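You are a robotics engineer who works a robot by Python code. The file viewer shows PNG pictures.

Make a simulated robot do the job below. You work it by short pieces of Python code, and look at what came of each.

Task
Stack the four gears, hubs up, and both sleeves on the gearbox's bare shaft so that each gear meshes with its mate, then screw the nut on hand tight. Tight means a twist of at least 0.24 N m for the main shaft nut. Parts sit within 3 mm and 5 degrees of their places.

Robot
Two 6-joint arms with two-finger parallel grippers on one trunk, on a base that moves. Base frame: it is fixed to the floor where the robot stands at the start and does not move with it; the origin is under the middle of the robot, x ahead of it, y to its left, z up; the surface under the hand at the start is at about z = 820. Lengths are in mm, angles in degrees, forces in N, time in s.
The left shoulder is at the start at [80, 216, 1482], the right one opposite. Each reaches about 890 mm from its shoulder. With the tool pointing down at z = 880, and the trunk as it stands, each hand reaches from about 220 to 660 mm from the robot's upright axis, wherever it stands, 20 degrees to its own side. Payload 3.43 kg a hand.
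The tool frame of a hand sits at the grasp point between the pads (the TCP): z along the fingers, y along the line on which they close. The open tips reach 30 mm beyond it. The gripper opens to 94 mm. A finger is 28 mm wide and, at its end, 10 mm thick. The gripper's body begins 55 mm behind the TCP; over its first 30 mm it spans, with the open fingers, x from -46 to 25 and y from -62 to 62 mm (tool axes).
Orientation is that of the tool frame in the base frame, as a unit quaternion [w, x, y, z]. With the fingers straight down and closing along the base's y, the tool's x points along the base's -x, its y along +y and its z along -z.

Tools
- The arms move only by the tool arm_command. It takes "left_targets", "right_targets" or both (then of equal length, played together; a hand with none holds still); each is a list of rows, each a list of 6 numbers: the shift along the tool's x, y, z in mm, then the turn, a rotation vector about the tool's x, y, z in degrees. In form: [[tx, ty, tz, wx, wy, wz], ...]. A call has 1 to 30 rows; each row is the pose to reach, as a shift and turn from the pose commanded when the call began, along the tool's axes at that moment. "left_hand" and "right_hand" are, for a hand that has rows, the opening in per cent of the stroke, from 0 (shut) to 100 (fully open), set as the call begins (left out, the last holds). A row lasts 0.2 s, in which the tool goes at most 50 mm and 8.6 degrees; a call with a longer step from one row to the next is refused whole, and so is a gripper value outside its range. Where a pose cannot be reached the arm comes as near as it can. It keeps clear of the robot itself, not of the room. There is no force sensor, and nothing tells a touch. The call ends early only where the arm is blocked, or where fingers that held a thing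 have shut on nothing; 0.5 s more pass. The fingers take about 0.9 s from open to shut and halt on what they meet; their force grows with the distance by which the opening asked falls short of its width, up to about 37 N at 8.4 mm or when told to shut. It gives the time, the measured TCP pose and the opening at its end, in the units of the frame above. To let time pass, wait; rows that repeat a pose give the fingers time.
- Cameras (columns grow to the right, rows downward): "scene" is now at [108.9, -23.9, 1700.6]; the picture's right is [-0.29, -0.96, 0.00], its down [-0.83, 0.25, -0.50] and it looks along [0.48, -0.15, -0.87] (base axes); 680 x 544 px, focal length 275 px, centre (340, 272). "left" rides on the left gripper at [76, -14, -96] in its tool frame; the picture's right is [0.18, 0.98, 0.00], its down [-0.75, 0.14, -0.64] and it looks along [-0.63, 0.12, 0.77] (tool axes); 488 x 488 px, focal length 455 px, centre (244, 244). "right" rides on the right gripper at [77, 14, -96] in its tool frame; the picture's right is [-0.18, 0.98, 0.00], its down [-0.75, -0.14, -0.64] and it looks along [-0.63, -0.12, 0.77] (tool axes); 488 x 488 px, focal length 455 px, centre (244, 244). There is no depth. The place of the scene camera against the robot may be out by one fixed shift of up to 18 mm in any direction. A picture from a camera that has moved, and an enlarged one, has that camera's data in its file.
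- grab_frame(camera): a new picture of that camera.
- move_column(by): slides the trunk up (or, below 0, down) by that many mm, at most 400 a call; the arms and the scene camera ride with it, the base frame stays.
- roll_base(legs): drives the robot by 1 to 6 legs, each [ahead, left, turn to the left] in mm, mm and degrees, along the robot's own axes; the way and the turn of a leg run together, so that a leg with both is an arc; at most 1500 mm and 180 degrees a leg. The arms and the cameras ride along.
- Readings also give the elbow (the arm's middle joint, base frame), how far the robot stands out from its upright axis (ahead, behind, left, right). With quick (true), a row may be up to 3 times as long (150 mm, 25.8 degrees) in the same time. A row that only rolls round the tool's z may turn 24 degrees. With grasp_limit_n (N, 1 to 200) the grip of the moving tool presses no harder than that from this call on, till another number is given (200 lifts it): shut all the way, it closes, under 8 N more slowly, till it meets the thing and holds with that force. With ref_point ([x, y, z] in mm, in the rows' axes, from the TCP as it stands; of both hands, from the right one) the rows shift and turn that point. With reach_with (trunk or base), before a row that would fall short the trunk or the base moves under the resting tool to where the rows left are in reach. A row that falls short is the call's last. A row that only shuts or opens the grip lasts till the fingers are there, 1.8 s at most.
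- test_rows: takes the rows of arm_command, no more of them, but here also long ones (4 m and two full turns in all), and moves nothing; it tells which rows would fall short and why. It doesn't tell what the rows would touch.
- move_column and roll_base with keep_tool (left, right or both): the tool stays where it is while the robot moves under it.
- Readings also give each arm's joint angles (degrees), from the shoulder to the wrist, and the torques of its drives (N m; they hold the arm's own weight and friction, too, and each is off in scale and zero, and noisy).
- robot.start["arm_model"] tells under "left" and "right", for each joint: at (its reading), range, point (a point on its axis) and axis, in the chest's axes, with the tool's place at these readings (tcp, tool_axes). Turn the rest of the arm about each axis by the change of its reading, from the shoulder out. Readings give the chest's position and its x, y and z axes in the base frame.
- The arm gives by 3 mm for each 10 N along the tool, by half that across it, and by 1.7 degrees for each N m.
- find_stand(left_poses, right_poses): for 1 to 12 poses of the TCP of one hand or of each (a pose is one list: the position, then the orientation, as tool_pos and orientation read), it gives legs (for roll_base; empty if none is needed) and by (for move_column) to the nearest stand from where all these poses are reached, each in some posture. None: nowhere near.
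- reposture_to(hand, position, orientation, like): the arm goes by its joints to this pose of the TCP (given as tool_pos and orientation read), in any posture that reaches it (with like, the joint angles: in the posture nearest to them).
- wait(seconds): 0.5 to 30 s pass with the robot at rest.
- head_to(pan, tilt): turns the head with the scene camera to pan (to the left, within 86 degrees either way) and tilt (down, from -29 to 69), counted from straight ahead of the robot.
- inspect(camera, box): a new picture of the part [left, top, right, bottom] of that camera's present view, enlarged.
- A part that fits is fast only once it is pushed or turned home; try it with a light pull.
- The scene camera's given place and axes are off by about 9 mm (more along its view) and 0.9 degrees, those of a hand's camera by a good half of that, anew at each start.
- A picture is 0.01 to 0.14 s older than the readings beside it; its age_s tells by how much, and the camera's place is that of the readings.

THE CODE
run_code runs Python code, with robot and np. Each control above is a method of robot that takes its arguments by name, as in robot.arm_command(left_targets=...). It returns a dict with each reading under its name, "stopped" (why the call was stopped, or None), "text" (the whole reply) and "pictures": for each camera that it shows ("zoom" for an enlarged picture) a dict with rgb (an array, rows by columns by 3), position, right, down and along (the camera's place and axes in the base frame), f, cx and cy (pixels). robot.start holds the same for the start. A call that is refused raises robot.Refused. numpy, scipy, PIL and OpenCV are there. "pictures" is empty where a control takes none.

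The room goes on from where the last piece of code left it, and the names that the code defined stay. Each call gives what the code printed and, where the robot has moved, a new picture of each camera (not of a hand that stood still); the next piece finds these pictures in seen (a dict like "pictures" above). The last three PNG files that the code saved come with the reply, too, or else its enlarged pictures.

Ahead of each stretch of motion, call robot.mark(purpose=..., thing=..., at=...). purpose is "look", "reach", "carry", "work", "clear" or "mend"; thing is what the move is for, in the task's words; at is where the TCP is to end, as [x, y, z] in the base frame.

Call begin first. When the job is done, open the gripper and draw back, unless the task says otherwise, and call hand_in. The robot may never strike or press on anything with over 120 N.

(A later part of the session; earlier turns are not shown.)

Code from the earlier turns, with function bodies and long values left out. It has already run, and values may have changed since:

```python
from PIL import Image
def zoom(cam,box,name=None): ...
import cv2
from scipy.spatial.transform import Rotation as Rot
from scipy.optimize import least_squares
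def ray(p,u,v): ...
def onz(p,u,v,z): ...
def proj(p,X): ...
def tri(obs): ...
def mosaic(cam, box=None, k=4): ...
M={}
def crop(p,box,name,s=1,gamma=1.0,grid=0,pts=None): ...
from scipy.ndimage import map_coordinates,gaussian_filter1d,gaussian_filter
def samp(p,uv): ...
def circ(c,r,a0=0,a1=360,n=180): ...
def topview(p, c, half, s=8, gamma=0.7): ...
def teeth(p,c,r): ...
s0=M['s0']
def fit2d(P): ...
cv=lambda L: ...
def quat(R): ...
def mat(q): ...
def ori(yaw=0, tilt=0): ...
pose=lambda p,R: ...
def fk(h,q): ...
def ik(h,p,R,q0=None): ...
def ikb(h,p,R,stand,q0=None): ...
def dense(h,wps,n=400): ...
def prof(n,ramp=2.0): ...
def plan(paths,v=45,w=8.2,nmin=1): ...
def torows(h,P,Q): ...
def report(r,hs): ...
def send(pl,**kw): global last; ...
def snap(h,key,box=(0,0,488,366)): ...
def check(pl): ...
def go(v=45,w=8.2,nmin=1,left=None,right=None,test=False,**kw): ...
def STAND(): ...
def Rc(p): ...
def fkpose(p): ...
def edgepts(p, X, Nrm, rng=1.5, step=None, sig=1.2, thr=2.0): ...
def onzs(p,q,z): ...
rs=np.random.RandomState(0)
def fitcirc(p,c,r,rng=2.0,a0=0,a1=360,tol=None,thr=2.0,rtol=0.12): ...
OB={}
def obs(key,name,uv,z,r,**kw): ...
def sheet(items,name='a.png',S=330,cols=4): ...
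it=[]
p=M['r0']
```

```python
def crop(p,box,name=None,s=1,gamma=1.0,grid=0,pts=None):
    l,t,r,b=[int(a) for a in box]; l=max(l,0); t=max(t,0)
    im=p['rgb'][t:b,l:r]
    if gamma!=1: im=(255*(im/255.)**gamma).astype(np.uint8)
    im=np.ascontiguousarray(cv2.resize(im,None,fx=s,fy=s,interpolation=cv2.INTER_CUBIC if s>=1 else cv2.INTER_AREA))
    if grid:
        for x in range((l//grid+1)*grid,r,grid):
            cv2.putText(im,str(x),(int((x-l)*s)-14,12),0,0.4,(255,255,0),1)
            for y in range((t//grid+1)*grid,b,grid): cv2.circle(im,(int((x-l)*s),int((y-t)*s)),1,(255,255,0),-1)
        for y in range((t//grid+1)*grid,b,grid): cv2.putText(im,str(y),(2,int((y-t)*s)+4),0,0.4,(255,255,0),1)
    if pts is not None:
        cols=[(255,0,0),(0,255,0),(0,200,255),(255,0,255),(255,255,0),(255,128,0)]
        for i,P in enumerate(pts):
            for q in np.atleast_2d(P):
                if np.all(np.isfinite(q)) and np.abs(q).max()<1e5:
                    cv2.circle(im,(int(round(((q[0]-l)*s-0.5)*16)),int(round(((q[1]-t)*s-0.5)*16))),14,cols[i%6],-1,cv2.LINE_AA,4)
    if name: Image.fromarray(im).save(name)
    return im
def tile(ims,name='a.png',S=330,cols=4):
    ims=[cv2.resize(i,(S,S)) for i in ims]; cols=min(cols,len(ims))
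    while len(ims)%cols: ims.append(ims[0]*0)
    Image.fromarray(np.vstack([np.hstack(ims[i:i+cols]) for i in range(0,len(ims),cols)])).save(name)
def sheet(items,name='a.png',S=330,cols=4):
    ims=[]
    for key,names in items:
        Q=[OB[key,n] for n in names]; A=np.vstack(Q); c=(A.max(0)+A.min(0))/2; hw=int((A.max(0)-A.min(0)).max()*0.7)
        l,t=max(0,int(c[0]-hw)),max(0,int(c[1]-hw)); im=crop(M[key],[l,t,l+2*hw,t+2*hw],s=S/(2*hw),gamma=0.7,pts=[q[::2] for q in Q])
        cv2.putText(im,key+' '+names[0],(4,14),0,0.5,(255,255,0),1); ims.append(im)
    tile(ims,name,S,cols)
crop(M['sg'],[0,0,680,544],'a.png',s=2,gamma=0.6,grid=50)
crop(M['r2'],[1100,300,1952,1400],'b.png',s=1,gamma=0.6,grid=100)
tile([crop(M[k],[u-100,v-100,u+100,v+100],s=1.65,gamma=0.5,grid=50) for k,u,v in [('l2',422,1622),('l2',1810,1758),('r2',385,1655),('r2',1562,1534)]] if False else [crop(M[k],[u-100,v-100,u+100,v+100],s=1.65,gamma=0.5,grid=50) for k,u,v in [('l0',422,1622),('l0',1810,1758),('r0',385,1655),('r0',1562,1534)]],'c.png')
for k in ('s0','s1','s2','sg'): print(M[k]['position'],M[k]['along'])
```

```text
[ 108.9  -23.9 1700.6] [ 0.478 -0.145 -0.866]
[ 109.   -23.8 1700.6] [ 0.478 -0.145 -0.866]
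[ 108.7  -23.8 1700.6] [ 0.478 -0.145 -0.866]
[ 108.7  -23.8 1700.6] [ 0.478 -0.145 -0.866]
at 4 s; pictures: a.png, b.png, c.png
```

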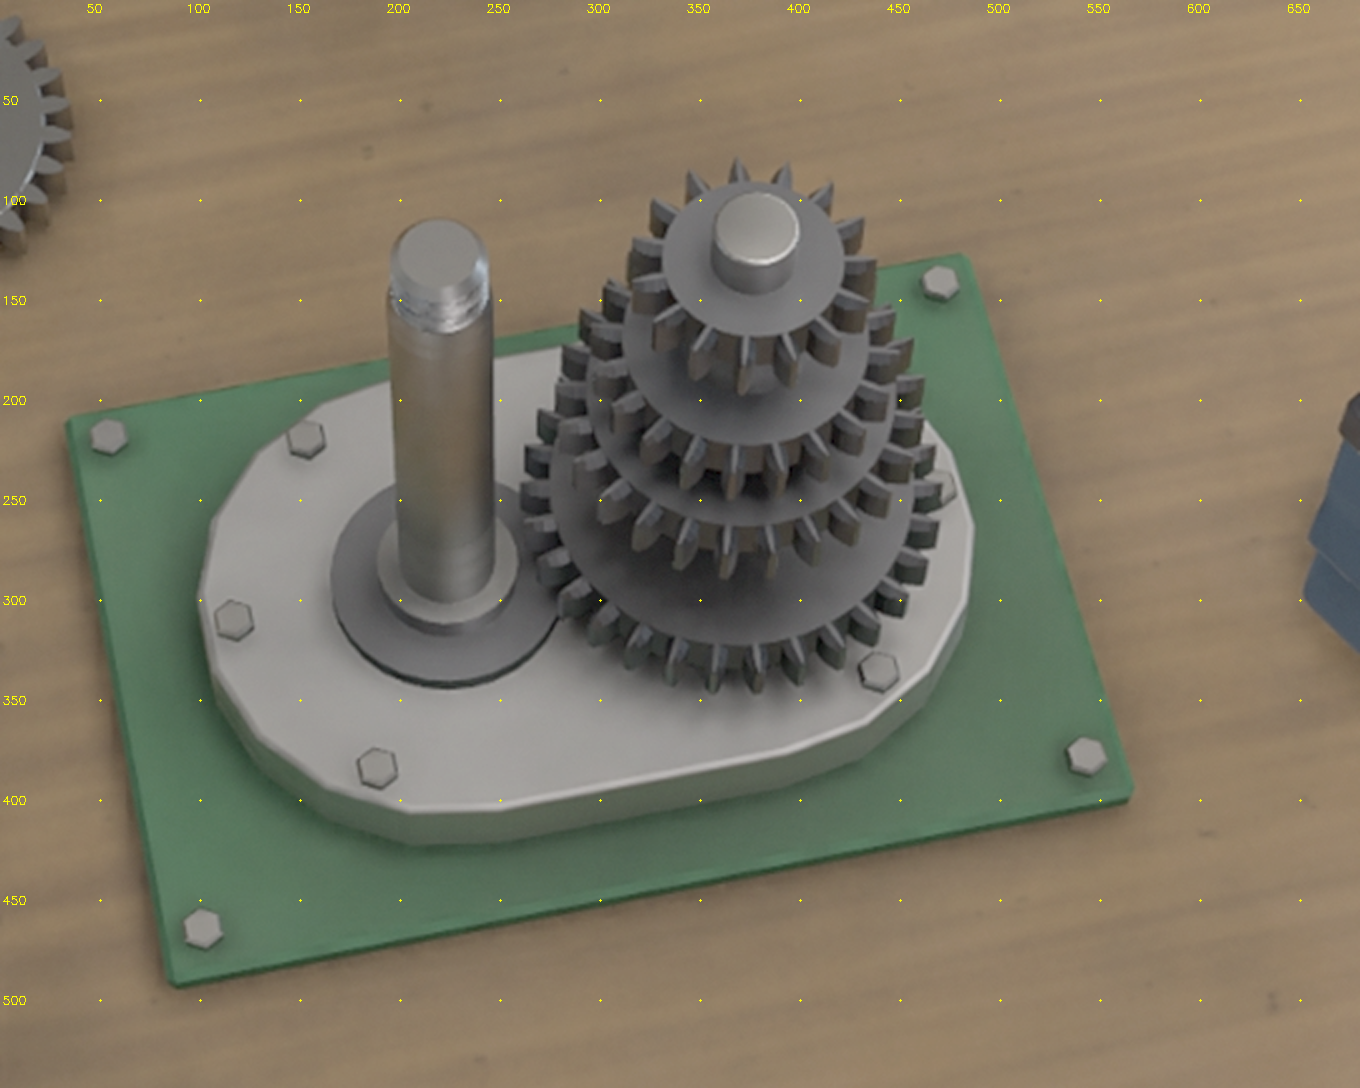

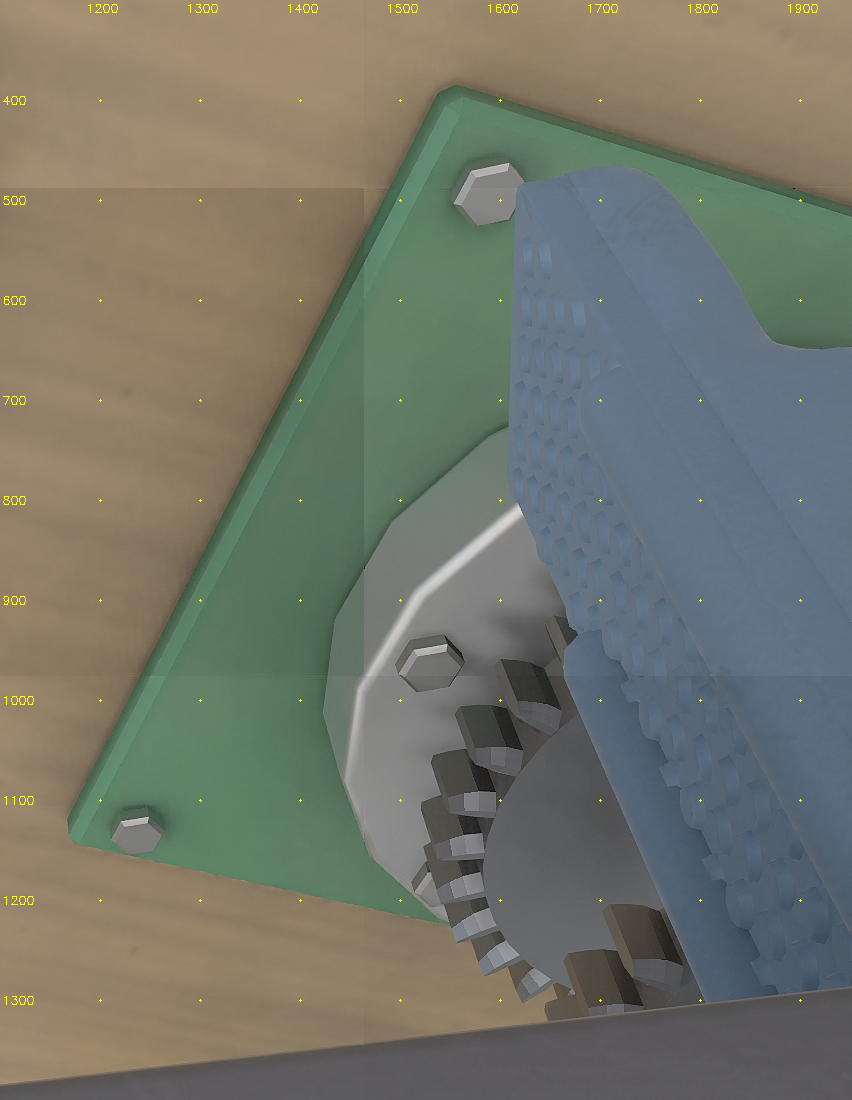

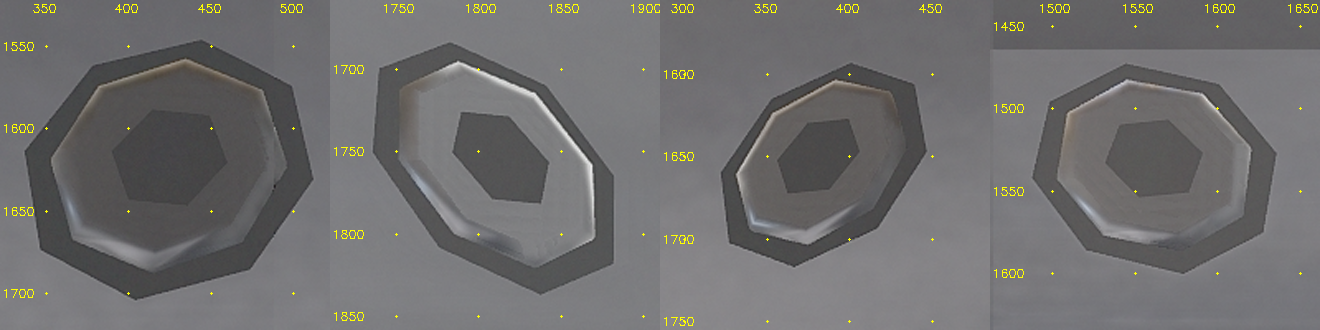

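```python
sg=M['sg']; it=[]
for n,uv,z,r,a in [('col',(223.5,281),865,14.7,(40,280)),('cap',(223,288.5),858,24,(20,230)),('L1',(365,243),877,39.7,(70,260)),('L2',(370,194),917,32.25,(70,260)),('L3',(372.5,166),939,25,(70,260)),('L4',(376.5,129),969,17.7,(0,360))]:
    obs('sg',n,uv,z,r,rng=1.6,a0=a[0],a1=a[1],thr=1,rtol=0.06); it.append(('sg',[n]))
obs('s0','sl2_o',(1737,1050),838,16.5,rng=1.5,a0=-130,a1=50); obs('s0','sl2_b',(1738,1050),838,11,rng=1.5); it.append(('s0',['sl2_o','sl2_b']))
sheet(it)
PT={('sg','b1'):(543,378),('sg','b2'):(470,141),('sg','b3'):(439.5,335),('sg','b4'):(101.5,464.3),('sg','b5'):(54,218),('sg','b6'):(188.7,383.5),('sg','b7'):(117,309.5),('sg','b8'):(153,218.5),('sg','top'):(220,127),
('r0','b1'):(693.5,513),('r0','b2'):(819,1099),('r0','b3'):(988,674),('r1','b1'):(834,464),('r1','b2'):(885,1082),('r1','b3'):(1133,649),('r1','b6'):(1911,631),
('r2','b1'):(1590,499),('r2','b2'):(1237.5,1140),('r2','b3'):(1533,973)}
TP={'left':[((358,441),'f',1,-1),((372,762),'f',-1,-1),((1637,660),'f',1,1),((1507,933),'f',-1,1),((425,1618),'b',0,-1),((1814,1753.5),'b',0,1)],
    'right':[((1618,485),'f',1,1),((1608,792),'f',-1,1),((429,692),'f',1,-1),((541,941),'f',-1,-1),((382,1649.5),'b',0,-1),((1562,1530),'b',0,1)]}
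NOM={'left':(np.array([76.3,-14.1,-95.9]),Rot.from_euler('ZYX',[79.4,0,-40.0],degrees=True).as_matrix()),'right':(np.array([76.3,14.3,-95.7]),Rot.from_euler('ZYX',[100.52,0,-39.88],degrees=True).as_matrix())}
def toolprior(p):
    h=p['h']; P1,R1=fkpose(p); P2=np.array(p['read'][h+'_tool_pos']); R3=Rc(p)@NOM[h][1].T; P3=p['position']-R3@NOM[h][0]
    return (P1+P2+P3)/3,Rot.from_matrix([R1,R3,mat(p['read'][h+'_orientation'])]).mean([1,1,0.4]).as_matrix()
PAR={}; PRI={}
def par(n,v,s):
    PAR[n]=np.atleast_1d(np.array(v,float)); PRI[n]=(PAR[n].copy(),np.ones(len(PAR[n]))*s)
par('left',[0]*6,np.array([4,4,4,.5,.5,.5]));par('right',[0]*6,np.array([4,4,4,.5,.5,.5]));par('scene',[0]*6,np.array([15,15,15,1,1,1]))
par('fing',[13.5,47,30],np.array([1,0.5,0.5]));par('bolt',[25,20,-70],np.array([2,10,10]));par('fs',[1,1,1],0.002)
for n,v in dict(g29=[699,-32],g24=[574,94],g14=[451,34],g19=[479,-352],lay=[522,-188],main=[528,-124],sl2=[500,-485]).items(): par(n,v,50)
for n,v in dict(zh=842,zd=832,rb=11.2,rh=17.3,rb14=11.5,rh14=17.2,rd29=39.5,rd24=32,rd19=24.5,zL1=877,zL2=917,zL3=939,zL4=969,rL1=39.75,rL2=32.25,rL3=24.75,rL4=17.25,zcol=865,rcol=15,zcap=858,rcap=24,ztop=1000,zs2=838,rso=16.5,rsb=11).items(): par(n,v,30)
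for n in ['b1','b2','b3','b4','b5','b6','b7','b8']: par(n,(onz(sg,*PT['sg',n],835)+[-22,29,0])[:2],50)
par('zb',[830,855],30)
CI={}
for g in ('g29','g24','g19'): CI[g+'_b']=(g,'zh','rb'); CI[g+'_h']=(g,'zh','rh'); CI[g+'_d']=(g,'zd','rd'+g[1:])
CI.update(g14_b=('g14','zh','rb14'),g14_h=('g14','zh','rh14'),col=('main','zcol','rcol'),cap=('main','zcap','rcap'),sl2_o=('sl2','zs2','rso'),sl2_b=('sl2','zs2','rsb'))
for i in '1234': CI['L'+i]=('lay','zL'+i,'rL'+i)
rv=lambda v:Rot.from_rotvec(np.radians(v)).as_matrix()
def mk(p,pos,R,fs=1): return dict(rgb=p['rgb'],position=pos,right=R[:,0],down=R[:,1],along=R[:,2],f=p['f']*fs,cx=p['cx'],cy=p['cy'])
def camtool(h,p,A=None,P=np.zeros(3),R=np.eye(3)):
    A=A or PAR; return mk(p,P+R@(NOM[h][0]+A[h][:3]),R@rv(A[h][3:])@NOM[h][1],A['fs'][int(h=='right')])
def toolpose(key,A=None):
    A=A or PAR; p=M[key]
    if 'prior' not in p: p['prior']=toolprior(p)
    P,R=p['prior']; d=A.get('v_'+key,np.zeros(6)); return P+d[:3],rv(d[3:])@R
def cam(key,A=None):
    A=A or PAR; p=M[key]
    if 'h' in p: return camtool(p['h'],p,A,*toolpose(key,A))
    return mk(p,p['position']+A['scene'][:3],rv(A['scene'][3:])@Rc(p),A['fs'][2])
def point(n,A):
    if n=='top': return np.r_[A['main'],A['ztop']]
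    if n[0]=='b': return np.r_[A[n],A['zb'][int(n[1] in '3678')]]
    return A[n]
def resid(A,split=False):
    C={}; out={}
    for (k,n),q in OB.items():
        if n not in CI: continue
        if k not in C: C[k]=cam(k,A)
        c,z,r=CI[n]; q=q[::4]; P=onzs(C[k],q,A[z][0]); px=np.linalg.norm(P[0]-C[k]['position'])/C[k]['f']
        out[k,n]=(np.linalg.norm(P[:,:2]-A[c],axis=1)-A[r][0])/np.hypot(0.1,0.3*px)/np.sqrt(len(q)/5)
    for (k,n),uv in PT.items():
        if k not in C: C[k]=cam(k,A)
        out[k,n]=(proj(C[k],point(n,A))-uv)/(1.0 if 'h' in M[k] else 0.6)
    for h in TP:
        c=camtool(h,M[h[0]+'0'],A)
        out[h,'tool']=np.concatenate([(proj(c,A['fing']*[a,b,1] if t=='f' else A['bolt']*[1,b,1])-uv)/(2.5 if t=='f' else 2) for uv,t,a,b in TP[h]])
    out['prior']=np.concatenate([(A[n]-PRI[n][0])/PRI[n][1] for n in A])
    return out if split else np.concatenate(list(out.values()))
def solve(show=True,free=None):
    for k in {k for k,n in list(OB)+list(PT) if 'h' in M[k] and (n in CI or (k,n) in PT)}:
        if 'v_'+k not in PAR: par('v_'+k,[0]*6,np.array([.5,.5,.5,.08,.08,.08]))
    names=[n for n in PAR if free is None or n in free]; sp=np.cumsum([len(PAR[n]) for n in names])[:-1]
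    un=lambda x:{**PAR,**dict(zip(names,np.split(x,sp)))}
    s=least_squares(lambda x:resid(un(x)),np.concatenate([PAR[n] for n in names]),loss='soft_l1',f_scale=2,x_scale='jac',max_nfev=25)
    PAR.update(un(s.x)); sd=dict(zip(names,np.split(np.sqrt(np.diag(np.linalg.inv(s.jac.T@s.jac))),sp)))
    if show:
        for n in names:
            if show is True or n in show: print(n,PAR[n].round(3),'+-',sd[n].round(2))
    print('cost',s.cost,{k:round(float((v**2).sum()),1) for k,v in resid(PAR,True).items() if (v**2).sum()>4})
solve()
```

```text
sg col [ 550.09 -156.47  865.  ] 15.9 91
sg cap [ 550.54 -157.91  858.  ] 22.82 65
sg L1 [ 544.52 -222.7   877.  ] 41.68 133
sg L2 [ 546.49 -224.45  917.  ] 31.55 59
sg L3 [ 546.68 -222.72  939.  ] 23.59 54
sg L4 [ 546.58 -222.88  969.  ] 18.99 67
s0 sl2_o [ 523.31 -512.93  838.  ] 15.22 91
s0 sl2_b [ 522.64 -516.45  838.  ] 11.75 160
left [ 0.047  0.045  0.088 -0.007  0.013  0.008] +- [1.   0.61 1.46 0.16 0.18 0.22]
right [-0.044  0.016 -0.147  0.    -0.011  0.008] +- [1.31 1.52 1.66 0.1  0.21 0.28]
scene [-2.063  2.715 -2.186  0.155  0.119  0.486] +- [7.47 8.24 7.44 0.49 0.49 0.29]
fing [13.616 47.481 29.535] +- [0.24 0.49 0.57]
bolt [ 28.558  21.122 -65.963] +- [2.19 0.77 2.02]
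fs [1.    0.998 0.993] +- [0.   0.   0.01]
g29 [699.297 -32.038] +- [1.21 1.13]
g24 [574.117  93.755] +- [0.89 0.79]
g14 [451.181  33.821] +- [0.95 0.74]
g19 [ 479.049 -351.974] +- [1.19 1.46]
lay [ 521.844 -188.173] +- [1.74 1.07]
main [ 527.928 -124.37 ] +- [1.7  0.96]
sl2 [ 507.559 -491.978] +- [13.49 15.87]
zh [842.079] +- [1.65]
zd [831.962] +- [1.68]
rb [11.238] +- [0.05]
rh [17.352] +- [0.08]
rb14 [11.668] +- [0.08]
rh14 [17.335] +- [0.11]
rd29 [39.573] +- [0.16]
rd24 [32.041] +- [0.17]
rd19 [24.3] +- [0.12]
zL1 [876.888] +- [2.25]
zL2 [916.893] +- [2.]
zL3 [938.457] +- [1.89]
zL4 [988.512] +- [13.09]
rL1 [39.77] +- [0.37]
rL2 [32.253] +- [0.3]
rL3 [24.954] +- [0.24]
rL4 [43.025] +- [6.74]
zcol [864.854] +- [2.49]
rcol [15.328] +- [0.22]
zcap [857.118] +- [9.03]
rcap [23.388] +- [4.49]
ztop [1032.599] +- [3.63]
zs2 [845.553] +- [27.79]
rso [26.597] +- [3.41]
rsb [15.7] +- [2.54]
b1 [ 455.381 -251.224] +- [1.3  1.35]
b2 [ 584.241 -262.704] +- [1.91 1.28]
b3 [ 492.615 -211.07 ] +- [9.84 2.13]
b4 [489.989 -90.565] +- [15.59 35.26]
b5 [625.745 -90.044] +- [10.21  8.91]
b6 [488.686 -97.143] +- [9.33 7.75]
b7 [553.856 -91.383] +- [ 8.78 10.77]
b8 [ 596.586 -130.39 ] +- [11.11  4.43]
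zb [830.247 855.437] +- [ 2.29 15.08]
v_r1 [ 0.067  0.096  0.235  0.005 -0.022 -0.01 ] +- [0.35 0.37 0.36 0.07 0.07 0.06]
v_l2 [-0.061  0.111  0.137  0.043  0.021  0.018] +- [0.48 0.49 0.47 0.08 0.08 0.08]
v_r2 [ 0.244  0.423  0.431  0.116 -0.084  0.324] +- [0.46 0.5  0.46 0.1  0.09 0.22]
v_r0 [-0.057 -0.021  0.065 -0.013  0.014 -0.059] +- [0.38 0.38 0.37 0.07 0.07 0.07]
v_l0 [-0.283  0.014 -0.336  0.007  0.055 -0.057] +- [0.44 0.42 0.47 0.07 0.08 0.08]
v_l1 [-0.174 -0.038 -0.186 -0.001  0.033 -0.055] +- [0.43 0.42 0.45 0.07 0.07 0.08]
cost 20188.51690587413 {('l0', 'g29_b'): 6.0, ('l0', 'g29_h'): 29.1, ('l1', 'g29_b'): 6.4, ('l1', 'g29_h'): 30.2, ('l2', 'g24_b'): 38.2, ('l2', 'g24_h'): 73.4, ('l2', 'g14_b'): 4.9, ('l2', 'g14_h'): 18.9, ('r0', 'g19_b'): 107.4, ('r0', 'g19_h'): 153.0, ('r1', 'g19_b'): 32.8, ('r1', 'g19_h'): 73.6, ('r2', 'g19_b'): 160.8, ('r2', 'g19_h'): 127.5, ('s0', 'g29_b'): 27123.2, ('s0', 'g29_h'): 28353.9, ('s0', 'g24_b'): 15434.5, ('s0', 'g24_h'): 17761.8, ('s0', 'g14_b'): 18861.1, ('s0', 'g14_h'): 15883.8, ('l0', 'g29_d'): 8.3, ('l1', 'g29_d'): 34.4, ('l2', 'g24_d'): 13.4, ('r0', 'g19_d'): 162.4, ('r1', 'g19_d'): 62.8, ('r2', 'g19_d'): 145.0, ('r0', 'L1'): 6.9, ('r0', 'L2'): 19.5, ('r0', 'L3'): 33.0, ('r1', 'L1'): 67.2, ('r1', 'L2'): 108.7, ('r1', 'L3'): 228.2, ('r0', 'col'): 20.9, ('sg', 'col'): 10285.5, ('sg', 'cap'): 16963.8, ('sg', 'L1'): 53125.7, ('sg', 'L2'): 73021.5, ('sg', 'L3'): 30959.0, ('sg', 'L4'): 17066.2, ('s0', 'sl2_o'): 663.0, ('s0', 'sl2_b'): 3190.9, ('sg', 'b1'): 12658.5, ('sg', 'b2'): 12009.0, ('sg', 'b3'): 7706.8, ('sg', 'b4'): 4556.5, ('sg', 'b5'): 748.3, ('sg', 'b6'): 8660.7, ('sg', 'b7'): 599.0, ('sg', 'b8'): 352.5, ('sg', 'top'): 4916.7, ('r0', 'b1'): 88.6, ('r0', 'b2'): 5.7, ('r0', 'b3'): 5797.2, ('r1', 'b1'): 78.1, ('r1',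 'b2'): 14.5, ('r1', 'b3'): 6559.8, ('r1', 'b6'): 33.4, ('r2', 'b1'): 88.7, ('r2', 'b2'): 170.9, ('r2', 'b3'): 71848.1, ('left', 'tool'): 4346.4, ('right', 'tool'): 17246.5, 'prior': 48.4}
at 4 s; pictures: a.png
```

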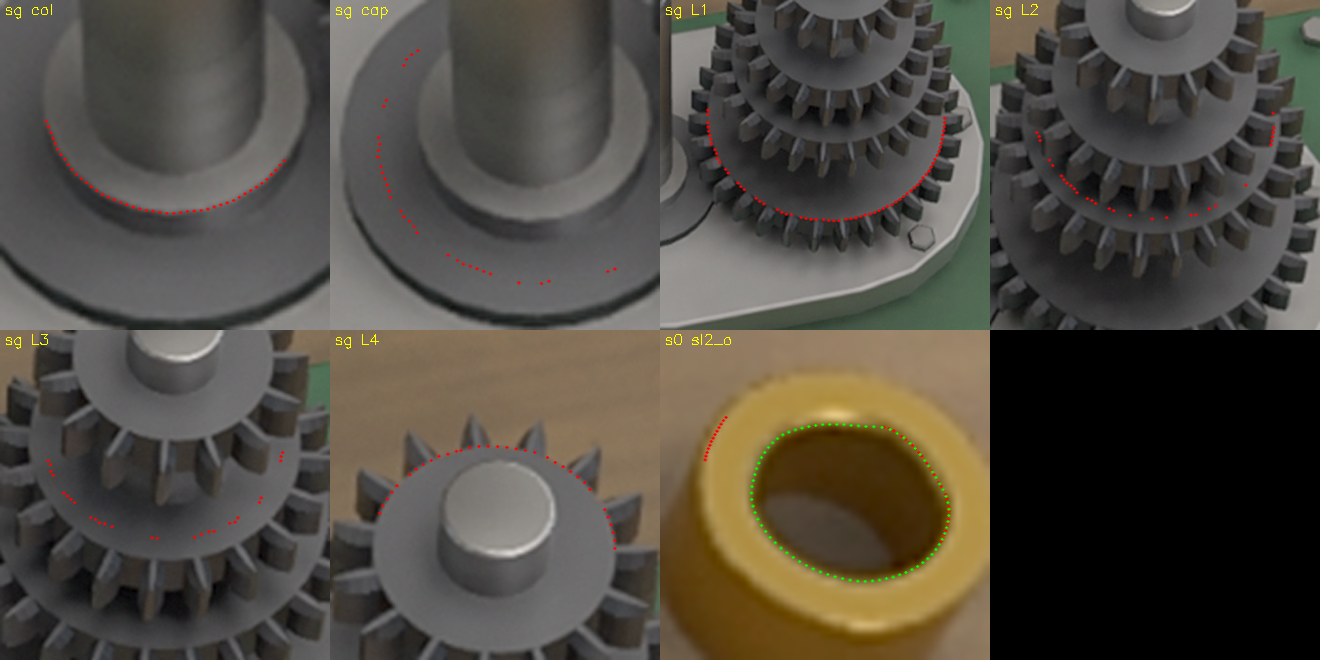

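```python
it=[]
for n,c,r,a in [('col',(550,-156.5,865),15.9,(60,290)),('cap',(550,-156.5,858),26.5,(30,230)),('L2',(545,-222.7,917),34,(80,255)),('L3',(545.3,-222.7,939),26.3,(80,255)),('L4',(545.5,-222.7,969),18.7,(0,360))]:
    obs('sg',n,proj(sg,c),c[2],r,rng=1.5,a0=a[0],a1=a[1],thr=1,rtol=0.06); it.append(('sg',[n]))
obs('s0','sl2_o',proj(s0,[522.6,-516.4,838]),838,18,rng=1.5,a0=-130,a1=50); it.append(('s0',['sl2_o','sl2_b']))
sheet(it)
def solve(show=True,free=None,robust=True):
    for k in {k for k,n in list(OB)+list(PT) if 'h' in M[k] and (n in CI or (k,n) in PT)}:
        if 'v_'+k not in PAR: par('v_'+k,[0]*6,np.array([.5,.5,.5,.08,.08,.08]))
    names=[n for n in PAR if free is None or n in free]; sp=np.cumsum([len(PAR[n]) for n in names])[:-1]
    un=lambda x:{**PAR,**dict(zip(names,np.split(x,sp)))}
    x=np.concatenate([PAR[n] for n in names])
    for it in range(7):
        f=resid(un(x))
        if it in (0,1,3): J=np.stack([(resid(un(x+1e-5*e))-f)/1e-5 for e in np.eye(len(x))],1)
        w=1/np.sqrt(1+(f/2)**2) if (it>1 and robust) else np.ones(len(f))
        H=J.T@(J*w[:,None]); x=x-np.linalg.solve(H,J.T@(w*f))
    PAR.update(un(x)); sd=dict(zip(names,np.split(np.sqrt(np.diag(np.linalg.inv(H))),sp)))
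    if show:
        for n in names:
            if show is True or n in show: print(n,PAR[n].round(3),'+-',sd[n].round(2))
    print('cost',(resid(PAR)**2).sum(),{k:round(float((v**2).sum()),1) for k,v in resid(PAR,True).items() if (v**2).sum()>6})
for n in PAR: PAR[n]=PRI[n][0].copy()
solve()
```

```text
sg col [ 550.37 -156.63  865.  ] 16.15 160
sg cap [ 550.32 -156.58  858.  ] 27.17 102
sg L2 [ 545.19 -222.67  917.  ] 34.23 133
sg L3 [ 545.02 -222.43  939.  ] 26.63 148
sg L4 [ 546.22 -222.69  969.  ] 19.25 156
s0 sl2_o [ 523.49 -517.03  838.  ] 17.72 160
left [-1.758  1.624  1.409  0.608  0.281  1.004] +- [0.68 0.32 1.1  0.1  0.15 0.12]
right [ 5.044 -3.305 -5.173  0.161  0.048 -0.012] +- [0.73 0.28 1.15 0.07 0.14 0.12]
scene [ 111.666 -120.499  221.062   12.394    7.899    0.286] +- [3.11 3.47 2.82 0.26 0.22 0.24]
fing [13.677 48.073 29.252] +- [0.14 0.37 0.53]
bolt [ 28.222  19.877 -68.109] +- [0.78 0.35 0.99]
fs [1.001 0.99  1.   ] +- [0. 0. 0.]
g29 [685.403 -30.687] +- [1.07 0.66]
g24 [576.54  109.391] +- [0.66 1.03]
g14 [463.329  55.966] +- [0.7  0.89]
g19 [ 471.589 -355.075] +- [0.82 0.63]
lay [ 551.707 -192.793] +- [1.04 0.53]
main [ 588.782 -141.358] +- [2.3  0.98]
sl2 [ 295.661 -184.364] +- [58.65 65.75]
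zh [857.708] +- [1.45]
zd [847.761] +- [1.46]
rb [10.728] +- [0.04]
rh [16.664] +- [0.06]
rb14 [10.737] +- [0.07]
rh14 [15.805] +- [0.07]
rd29 [37.821] +- [0.13]
rd24 [29.584] +- [0.12]
rd19 [23.636] +- [0.09]
zL1 [847.999] +- [1.75]
zL2 [895.977] +- [1.56]
zL3 [921.165] +- [1.48]
zL4 [1040.63] +- [2.72]
rL1 [47.253] +- [0.21]
rL2 [38.852] +- [0.16]
rL3 [30.587] +- [0.12]
rL4 [30.591] +- [0.36]
zcol [759.482] +- [4.9]
rcol [35.126] +- [1.88]
zcap [1820.263] +- [69.07]
rcap [334.449] +- [8.48]
ztop [1096.831] +- [13.64]
zs2 [795.362] +- [34.62]
rso [30.546] +- [20.89]
rsb [29.008] +- [20.88]
b1 [ 448.76  -255.602] +- [0.74 0.46]
b2 [ 573.171 -266.276] +- [0.99 0.53]
b3 [ 501.505 -216.89 ] +- [0.89 0.46]
b4 [466.814 -19.893] +- [1.93 1.56]
b5 [606.44  -32.944] +- [1.99 1.5 ]
b6 [514.017 -85.838] +- [0.92 0.74]
b7 [553.116 -49.359] +- [1.97 1.53]
b8 [598.065 -83.512] +- [2.   1.52]
zb [847.216 823.857] +- [1.47 1.61]
v_r1 [ 5.969 -0.751  0.916 -0.362  0.136 -1.206] +- [0.4  0.42 0.43 0.08 0.07 0.1 ]
v_l2 [ 4.229 22.331 -1.7    0.155 -0.154 -0.046] +- [0.63 0.89 0.43 0.09 0.09 0.08]
v_r2 [ 0.667  4.518  4.258  0.017 -0.031  0.321] +- [0.39 0.67 0.5  0.08 0.08 0.11]
v_r0 [-0.969 -1.203  6.799  0.104 -0.326  0.179] +- [0.39 0.45 0.47 0.08 0.08 0.08]
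v_l0 [-4.761 -0.718 -0.997 -0.016  0.18  -0.103] +- [0.66 0.41 0.55 0.08 0.09 0.09]
v_l1 [-4.105 -0.671 -1.175 -0.011  0.217 -0.108] +- [0.62 0.42 0.54 0.08 0.09 0.08]
cost 14303065.890953798 {('l0', 'g29_b'): 95.9, ('l0', 'g29_h'): 129.7, ('l1', 'g29_b'): 101.7, ('l1', 'g29_h'): 129.8, ('l2', 'g24_b'): 69.3, ('l2', 'g24_h'): 113.5, ('l2', 'g14_b'): 61.2, ('l2', 'g14_h'): 88.9, ('r0', 'g19_b'): 174.8, ('r0', 'g19_h'): 318.7, ('r1', 'g19_b'): 29.7, ('r1', 'g19_h'): 44.9, ('r2', 'g19_b'): 32.2, ('r2', 'g19_h'): 51.0, ('s0', 'g29_b'): 547837.5, ('s0', 'g29_h'): 522617.2, ('s0', 'g24_b'): 542094.7, ('s0', 'g24_h'): 532899.2, ('s0', 'g14_b'): 278218.4, ('s0', 'g14_h'): 253793.7, ('l0', 'g29_d'): 122.2, ('l1', 'g29_d'): 101.5, ('l2', 'g24_d'): 201.2, ('r0', 'g19_d'): 210.9, ('r1', 'g19_d'): 73.1, ('r2', 'g19_d'): 26.6, ('r0', 'L1'): 421.9, ('r0', 'L2'): 172.7, ('r0', 'L3'): 72.1, ('r1', 'L1'): 101.1, ('r1', 'L2'): 90.0, ('r1', 'L3'): 143.0, ('r0', 'col'): 30775.3, ('sg', 'col'): 307161.8, ('sg', 'cap'): 3246.3, ('sg', 'L1'): 149728.0, ('sg', 'L2'): 84224.7, ('sg', 'L3'): 86035.9, ('sg', 'L4'): 40383.1, ('s0', 'sl2_o'): 5419852.4, ('s0', 'sl2_b'): 5093234.6, ('sg', 'b1'): 34834.2, ('sg', 'b2'): 45650.6, ('sg', 'b3'): 30395.6, ('sg', 'b4'): 49528.0, ('sg', 'b5'): 47455.8, ('sg', 'b6'): 41795.9, ('sg', 'b7'): 46556.0, ('sg', 'b8'): 44081.2, ('sg', 'top'): 14009.7, ('r0', 'b1'): 23.2, ('r0', 'b2'): 90.7, ('r0', 'b3'): 158.8, ('r1', 'b1'): 269.6, ('r1', 'b2'): 250.1, ('r1', 'b3'): 121.0, ('r1', 'b6'): 24.8, ('r2', 'b1'): 39.5, ('r2', 'b2'): 42.9, ('r2', 'b3'): 47456.7, ('left', 'tool'): 60.8, ('right', 'tool'): 52.8, 'prior': 4887.2}
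at 4 s; pictures: a.png
```

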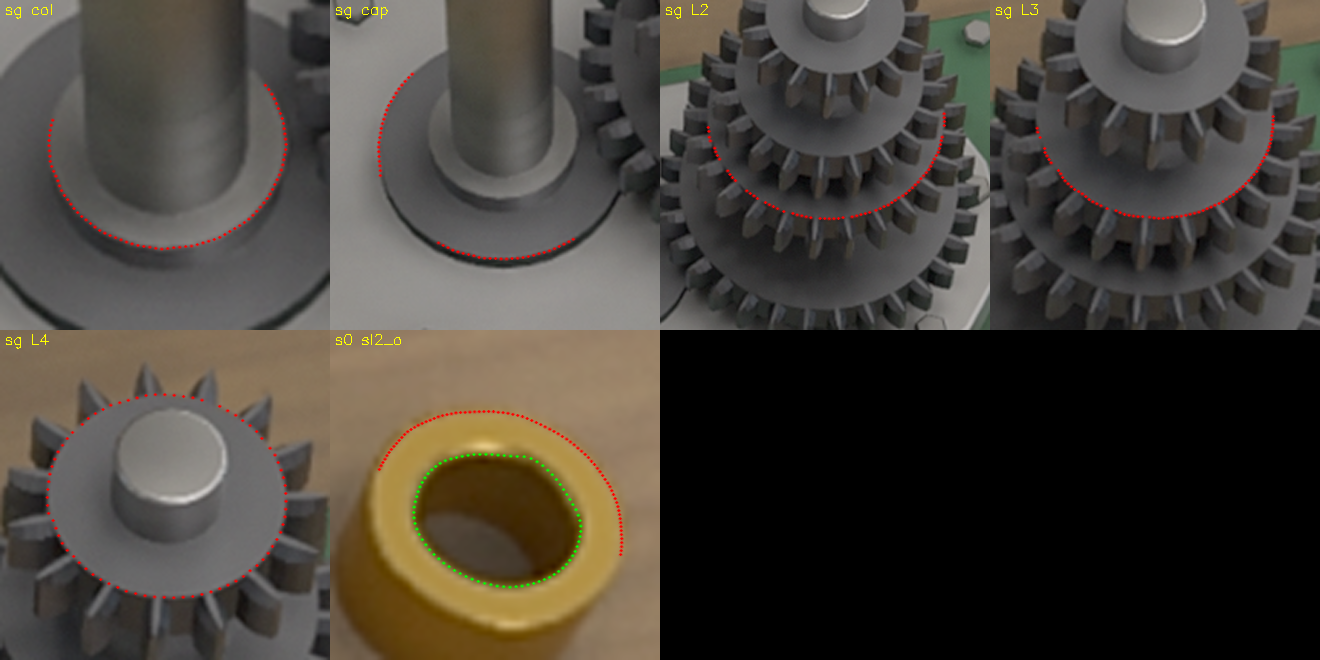

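```python
for n in PAR: PAR[n]=PRI[n][0].copy()
PAR['scene']=np.array([-23,32,0,0,0,0.]); PAR['zb']=np.array([830,842.])
solve(False); solve()
```

```text
cost 71530.44269790372 {('r0', 'g19_b'): 8.0, ('r1', 'g19_h'): 8.8, ('s0', 'g29_b'): 11.4, ('s0', 'g29_h'): 16.3, ('s0', 'g24_h'): 10.5, ('s0', 'g14_b'): 8.3, ('s0', 'g14_h'): 10.2, ('l2', 'g24_d'): 6.9, ('r1', 'g19_d'): 8.1, ('sg', 'b1'): 9.8, ('sg', 'b2'): 12.4, ('sg', 'b3'): 292.0, ('sg', 'b6'): 2469.2, ('r0', 'b3'): 21.5, ('r1', 'b1'): 8.0, ('r1', 'b3'): 440.2, ('r1', 'b6'): 6.3, ('r2', 'b1'): 19.0, ('r2', 'b2'): 6.7, ('r2', 'b3'): 68016.0, ('right', 'tool'): 13.4, 'prior': 51.5}
left [-2.5   -0.316  4.76   0.136 -0.125  0.097] +- [0.58 0.26 0.9  0.07 0.11 0.09]
right [ 4.858 -2.062 -2.923  0.44  -0.018  0.369] +- [0.62 0.22 0.95 0.06 0.1  0.09]
scene [ 2.846 14.567 -1.017  1.028  1.294 -0.116] +- [2.26 1.37 2.44 0.07 0.13 0.09]
fing [13.566 47.29  29.903] +- [0.12 0.3  0.48]
bolt [ 24.291  21.282 -63.232] +- [0.58 0.27 0.81]
fs [1. 1. 1.] +- [0. 0. 0.]
g29 [701.887 -32.095] +- [0.64 0.44]
g24 [574.799  93.331] +- [0.5  0.48]
g14 [454.291  34.625] +- [0.47 0.43]
g19 [ 476.174 -359.078] +- [0.59 0.44]
lay [ 525.849 -193.095] +- [0.69 0.31]
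main [ 531.549 -127.178] +- [0.62 0.3 ]
sl2 [ 497.108 -477.479] +- [12.11 14.97]
zh [841.992] +- [0.98]
zd [831.711] +- [0.99]
rb [11.19] +- [0.03]
rh [17.375] +- [0.04]
rb14 [11.41] +- [0.05]
rh14 [17.185] +- [0.06]
rd29 [39.382] +- [0.08]
rd24 [31.582] +- [0.08]
rd19 [24.422] +- [0.06]
zL1 [868.743] +- [1.13]
zL2 [911.217] +- [1.06]
zL3 [933.46] +- [1.04]
zL4 [965.677] +- [1.07]
rL1 [41.461] +- [0.13]
rL2 [33.91] +- [0.11]
rL3 [26.37] +- [0.09]
rL4 [18.803] +- [0.08]
zcol [856.927] +- [1.17]
rcol [15.988] +- [0.08]
zcap [849.932] +- [1.26]
rcap [26.996] +- [0.11]
ztop [990.595] +- [1.21]
zs2 [836.765] +- [27.69]
rso [17.762] +- [0.6]
rsb [11.399] +- [0.39]
b1 [ 452.358 -256.44 ] +- [0.54 0.34]
b2 [ 580.252 -268.048] +- [0.68 0.42]
b3 [ 494.971 -217.348] +- [1.03 0.4 ]
b4 [471.271 -51.058] +- [0.54 0.43]
b5 [600.23  -62.955] +- [0.62 0.45]
b6 [505.745 -86.377] +- [1.04 0.79]
b7 [548.136 -79.25 ] +- [0.93 0.44]
b8 [ 590.254 -109.04 ] +- [1.01 0.46]
zb [832.245 824.175] +- [1.04 1.78]
v_r1 [ 0.406 -0.28  -0.361  0.008 -0.038 -0.051] +- [0.32 0.32 0.31 0.06 0.07 0.06]
v_l2 [ 0.074  0.198  0.717 -0.028  0.037  0.04 ] +- [0.43 0.4  0.43 0.08 0.08 0.07]
v_r2 [-0.3    0.165 -0.033  0.015  0.092  0.432] +- [0.36 0.4  0.36 0.07 0.07 0.1 ]
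v_r0 [-0.342  0.121  0.059 -0.047 -0.056 -0.04 ] +- [0.33 0.3  0.32 0.06 0.07 0.06]
v_l0 [-0.161  0.109  0.021  0.004 -0.003 -0.007] +- [0.4  0.4  0.43 0.07 0.07 0.08]
v_l1 [ 0.338 -0.35  -0.253 -0.019 -0.018  0.008] +- [0.4  0.4  0.43 0.07 0.07 0.08]
cost 70166.37319807606 {('r0', 'g19_b'): 8.0, ('r1', 'g19_h'): 8.8, ('s0', 'g29_b'): 11.3, ('s0', 'g29_h'): 16.3, ('s0', 'g24_h'): 10.6, ('s0', 'g14_b'): 8.4, ('s0', 'g14_h'): 10.2, ('l2', 'g24_d'): 6.9, ('r1', 'g19_d'): 8.1, ('sg', 'b1'): 9.7, ('sg', 'b2'): 13.1, ('sg', 'b3'): 324.7, ('sg', 'b6'): 2889.4, ('r0', 'b3'): 16.4, ('r1', 'b1'): 7.9, ('r1', 'b3'): 490.8, ('r1', 'b6'): 7.4, ('r2', 'b1'): 18.3, ('r2', 'b2'): 6.1, ('r2', 'b3'): 66153.2, ('right', 'tool'): 13.4, 'prior': 51.2}
at 4 s; pictures: none, as the robot has not moved
```

```python
del PT['r2','b3']
for n,v in dict(rL1=41.25,rL2=33.75,rL3=26.25,rL4=18.75,rcol=16).items(): PRI[n]=(np.array([v]),np.array([0.08]))
PAR['zb'][1]=850
solve(False); solve()
print('centre distance',np.linalg.norm(PAR['main']-PAR['lay'])); d=PAR['main']-PAR['lay']; ALPHA=np.degrees(np.arctan2(d[1],d[0])); print('alpha',ALPHA)
def phase(p,c,N,r,a0=0,a1=360):
    a=np.linspace(a0,a1,1440,endpoint=False); v=samp(p,proj(p,circ(c,r,a0,a1,1440)))[:,2]; v=v-v.mean()
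    F=(v*np.exp(1j*N*np.radians(a))).mean(); return np.degrees(np.angle(F))/N,abs(F)
for k,g in [('l2','g14'),('s0','g14'),('l2','g24'),('s0','g24'),('r2','g19'),('l1','g29'),('s0','g29')]:
    N=int(g[1:]); print(k,g,phase(cam(k),[*PAR[g],PAR['zd'][0]],N,1.5*N+0.5))
ims=[]
for k in ('r0','sg'):
  for i,N in zip('1234',(30,25,20,15)):
    c=[*PAR['lay'],PAR['zL'+i][0]]; im=topview(cam(k),c,52,4,0.5).copy()
    for j in range(N):
        a=np.radians(ALPHA+90+j*360/N); P=[(int((52-r*np.sin(a))*4*16),int((52-r*np.cos(a))*4*16)) for r in (1.5*N-8,1.5*N-4)]
        cv2.line(im,P[0],P[1],(255,0,0),1,cv2.LINE_AA,4)
    ims.append(im)
tile(ims,S=416)
```

```text
cost 190.95805098473576 {('r0', 'g19_b'): 8.6, ('s0', 'g29_b'): 11.7, ('s0', 'g29_h'): 17.5, ('s0', 'g24_b'): 6.7, ('s0', 'g24_h'): 7.6, ('s0', 'g14_b'): 9.3, ('s0', 'g14_h'): 8.8, ('l2', 'g24_d'): 8.4, ('right', 'tool'): 14.4, 'prior': 18.4}
left [-2.096 -0.451  4.422  0.125 -0.165  0.06 ] +- [0.58 0.25 0.91 0.07 0.11 0.09]
right [ 5.293 -1.926 -3.235  0.429 -0.086  0.438] +- [0.61 0.22 0.95 0.06 0.1  0.08]
scene [-0.821 15.028 -3.235  0.936  1.058 -0.051] +- [2.01 1.23 2.21 0.07 0.11 0.08]
fing [13.624 47.488 30.011] +- [0.12 0.3  0.48]
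bolt [ 24.369  21.417 -63.421] +- [0.57 0.26 0.8 ]
fs [1.001 1.    1.   ] +- [0. 0. 0.]
g29 [702.56  -32.362] +- [0.62 0.42]
g24 [574.836  93.045] +- [0.49 0.43]
g14 [454.041  34.084] +- [0.46 0.37]
g19 [ 476.536 -359.72 ] +- [0.6  0.42]
lay [ 524.264 -192.834] +- [0.58 0.29]
main [ 530.099 -127.197] +- [0.57 0.29]
sl2 [ 497.51  -477.974] +- [12.51 15.07]
zh [841.133] +- [0.98]
zd [830.789] +- [0.99]
rb [11.243] +- [0.03]
rh [17.451] +- [0.04]
rb14 [11.439] +- [0.05]
rh14 [17.228] +- [0.06]
rd29 [39.53] +- [0.08]
rd24 [31.675] +- [0.08]
rd19 [24.563] +- [0.06]
zL1 [871.171] +- [1.05]
zL2 [913.311] +- [1.01]
zL3 [935.4] +- [1.]
zL4 [967.49] +- [1.02]
rL1 [41.246] +- [0.06]
rL2 [33.737] +- [0.06]
rL3 [26.238] +- [0.05]
rL4 [18.766] +- [0.06]
zcol [859.378] +- [1.12]
rcol [15.962] +- [0.06]
zcap [852.407] +- [1.2]
rcap [26.919] +- [0.11]
ztop [991.687] +- [1.19]
zs2 [836.934] +- [27.61]
rso [17.781] +- [0.6]
rsb [11.414] +- [0.39]
b1 [ 453.07  -256.523] +- [0.55 0.33]
b2 [ 582.122 -268.539] +- [0.67 0.39]
b3 [ 478.652 -213.794] +- [0.62 0.31]
b4 [471.542 -51.619] +- [0.54 0.41]
b5 [600.946 -63.418] +- [0.62 0.43]
b6 [489.235 -98.274] +- [0.59 0.36]
b7 [534.347 -77.479] +- [0.64 0.4 ]
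b8 [ 575.296 -106.316] +- [0.68 0.41]
zb [830.84  851.257] +- [1.05 1.14]
v_r1 [ 0.051  0.008  0.24   0.048 -0.034  0.   ] +- [0.31 0.29 0.31 0.05 0.06 0.05]
v_l2 [-0.003 -0.192  0.131 -0.046  0.033  0.047] +- [0.43 0.38 0.4  0.08 0.08 0.07]
v_r2 [-0.02  -0.088 -0.589 -0.024  0.055  0.033] +- [0.35 0.38 0.37 0.07 0.07 0.06]
v_r0 [-0.314  0.317  0.218 -0.002 -0.045 -0.04 ] +- [0.32 0.3  0.32 0.05 0.06 0.05]
v_l0 [-0.092  0.209  0.113  0.008 -0.011  0.001] +- [0.4  0.4  0.43 0.07 0.07 0.08]
v_l1 [ 0.396 -0.264 -0.169 -0.017 -0.024  0.013] +- [0.4  0.39 0.42 0.07 0.07 0.08]
cost 190.958061093413 {('r0', 'g19_b'): 8.6, ('s0', 'g29_b'): 11.7, ('s0', 'g29_h'): 17.5, ('s0', 'g24_b'): 6.7, ('s0', 'g24_h'): 7.6, ('s0', 'g14_b'): 9.3, ('s0', 'g14_h'): 8.8, ('l2', 'g24_d'): 8.4, ('right', 'tool'): 14.4, 'prior': 18.4}
centre distance 65.89666813610862
alpha 84.92027345061545
l2 g14 (np.float64(2.0456098799516598), np.float64(28.84158204909803))
s0 g14 (np.float64(2.261764118798861), np.float64(15.078433219059301))
l2 g24 (np.float64(0.8428829977864373), np.float64(21.06647267281036))
s0 g24 (np.float64(0.8336144003350818), np.float64(15.86470286419352))
r2 g19 (np.float64(-0.9986519515360115), np.float64(17.319219597321844))
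l1 g29 (np.float64(1.9920753809043872), np.float64(14.620629981669246))
s0 g29 (np.float64(2.0699202088040787), np.float64(9.3787029738116))
at 4 s; pictures: a.png
```

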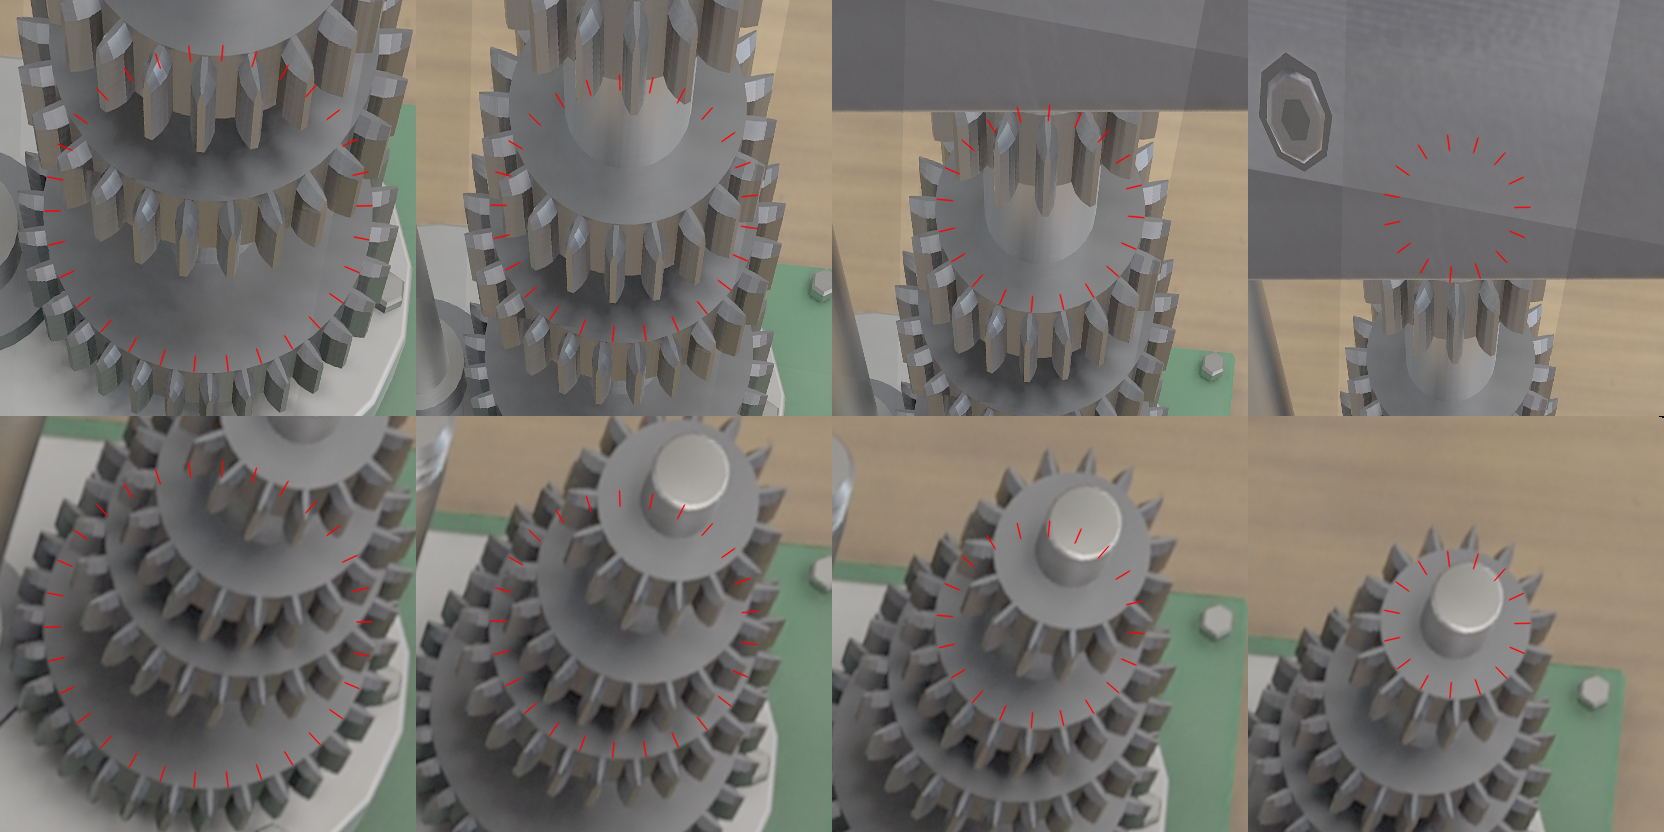

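```python
TILT=34; G14=np.array([-9,0,30.])
def need(N): return (ALPHA+180-LPH*(44-N)/N+180/N)%(360/N)
LPH=90.0
print([need(N) for N in (14,19,24,29)])
Rg=ori(79.3,TILT); pg=np.r_[PAR['g14'],PAR['zd'][0]+3.9]-Rg@G14; print(pg)
robot.mark(purpose='reach',thing='smallest gear (left hand) and tall sleeve (right hand)',at=[float(a) for a in pg])
r=go(left=[(pg+[0,0,32],Rg)],right=[([*PAR['sl2'],900],ori(45))],left_hand=58,right_hand=58)
snap('right','r3');snap('left','l3')
def track(key,name,rng=1.5,**kw):
    c,z,rr=CI[name]; f=fitcirc(cam(key),[*PAR[c],PAR[z][0]],PAR[rr][0],rng=rng,thr=1,**kw); OB[key,name]=f['q']; print(key,name,'d',(f['c'][:2]-PAR[c]).round(2),'r',round(f['r'],2),PAR[rr].round(2),f['n']); return f
track('l3','g14_b');track('l3','g14_h');track('r3','sl2_b',2.5);track('r3','sl2_o',2.5)
sheet([('l3',['g14_b','g14_h']),('r3',['sl2_b','sl2_o'])],S=600)
```

```text
[np.float64(7.7774163077583225), np.float64(4.393957661141769), np.float64(2.4202734506154684), np.float64(1.1271700023395859)]
[455.771  43.236 864.593]
t 5.5 stopped None chest [1.1, 0.5, 1481.8] trunk [-813.0, 27.0]
left cmd [455.77  43.24 896.59] read-cmd [ 0.83 -0.74 -1.09] rot [0.09 0.26 0.18] w 54.9
   fk-cmd [ 1.11  0.29 -0.8 ] [0.04 0.14 0.14] q [-8.5, 8.4, 0.0, 76.8, 34.0, -87.3, 85.7] tq [0.65, 11.8, 1.04, 6.59, 0.96, -0.1, -0.01]
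right cmd [ 497.51 -477.97  900.  ] read-cmd [-0.81 -1.03 -0.3 ] rot [-0.15  0.06 -0.08] w 55.1
   fk-cmd [-1.49 -0.11  0.38] [-0.09  0.04 -0.09] q [32.2, 23.4, 0.0, 62.6, -0.1, -86.0, -77.1] tq [-0.57, 16.78, 1.19, 7.52, -0.14, -0.07, 0.03]
Traceback (most recent call last):
  File "code19", line 11, in <module>
    track('l3','g14_b');track('l3','g14_h');track('r3','sl2_b',2.5);track('r3','sl2_o',2.5)
    ~~~~~^^^^^^^^^^^^^^
  File "code19", line 10, in track
    c,z,rr=CI[name]; f=fitcirc(cam(key),[*PAR[c],PAR[z][0]],PAR[rr][0],rng=rng,thr=1,**kw); OB[key,name]=f['q']; print(key,name,'d',(f['c'][:2]-PAR[c]).round(2),'r',round(f['r'],2),PAR[rr].round(2),f['n']); return f
                       ~~~~~~~^^^^^^^^^^^^^^^^^^^^^^^^^^^^^^^^^^^^^^^^^^^^^^^^^^^^^^^^^^^^
  File "code12", line 31, in fitcirc
    cc,rr,_e=fit2d(P[rs.choice(len(P),3,replace=False)])
                     ~~~~~~~~~^^^^^^^^^^^^^^^^^^^^^^^^
ValueError: a must be greater than 0 unless no samples are taken
at 5 s; pictures: scene, right, left, 142_zoom.png, 143_zoom.png, 144_zoom.png
```

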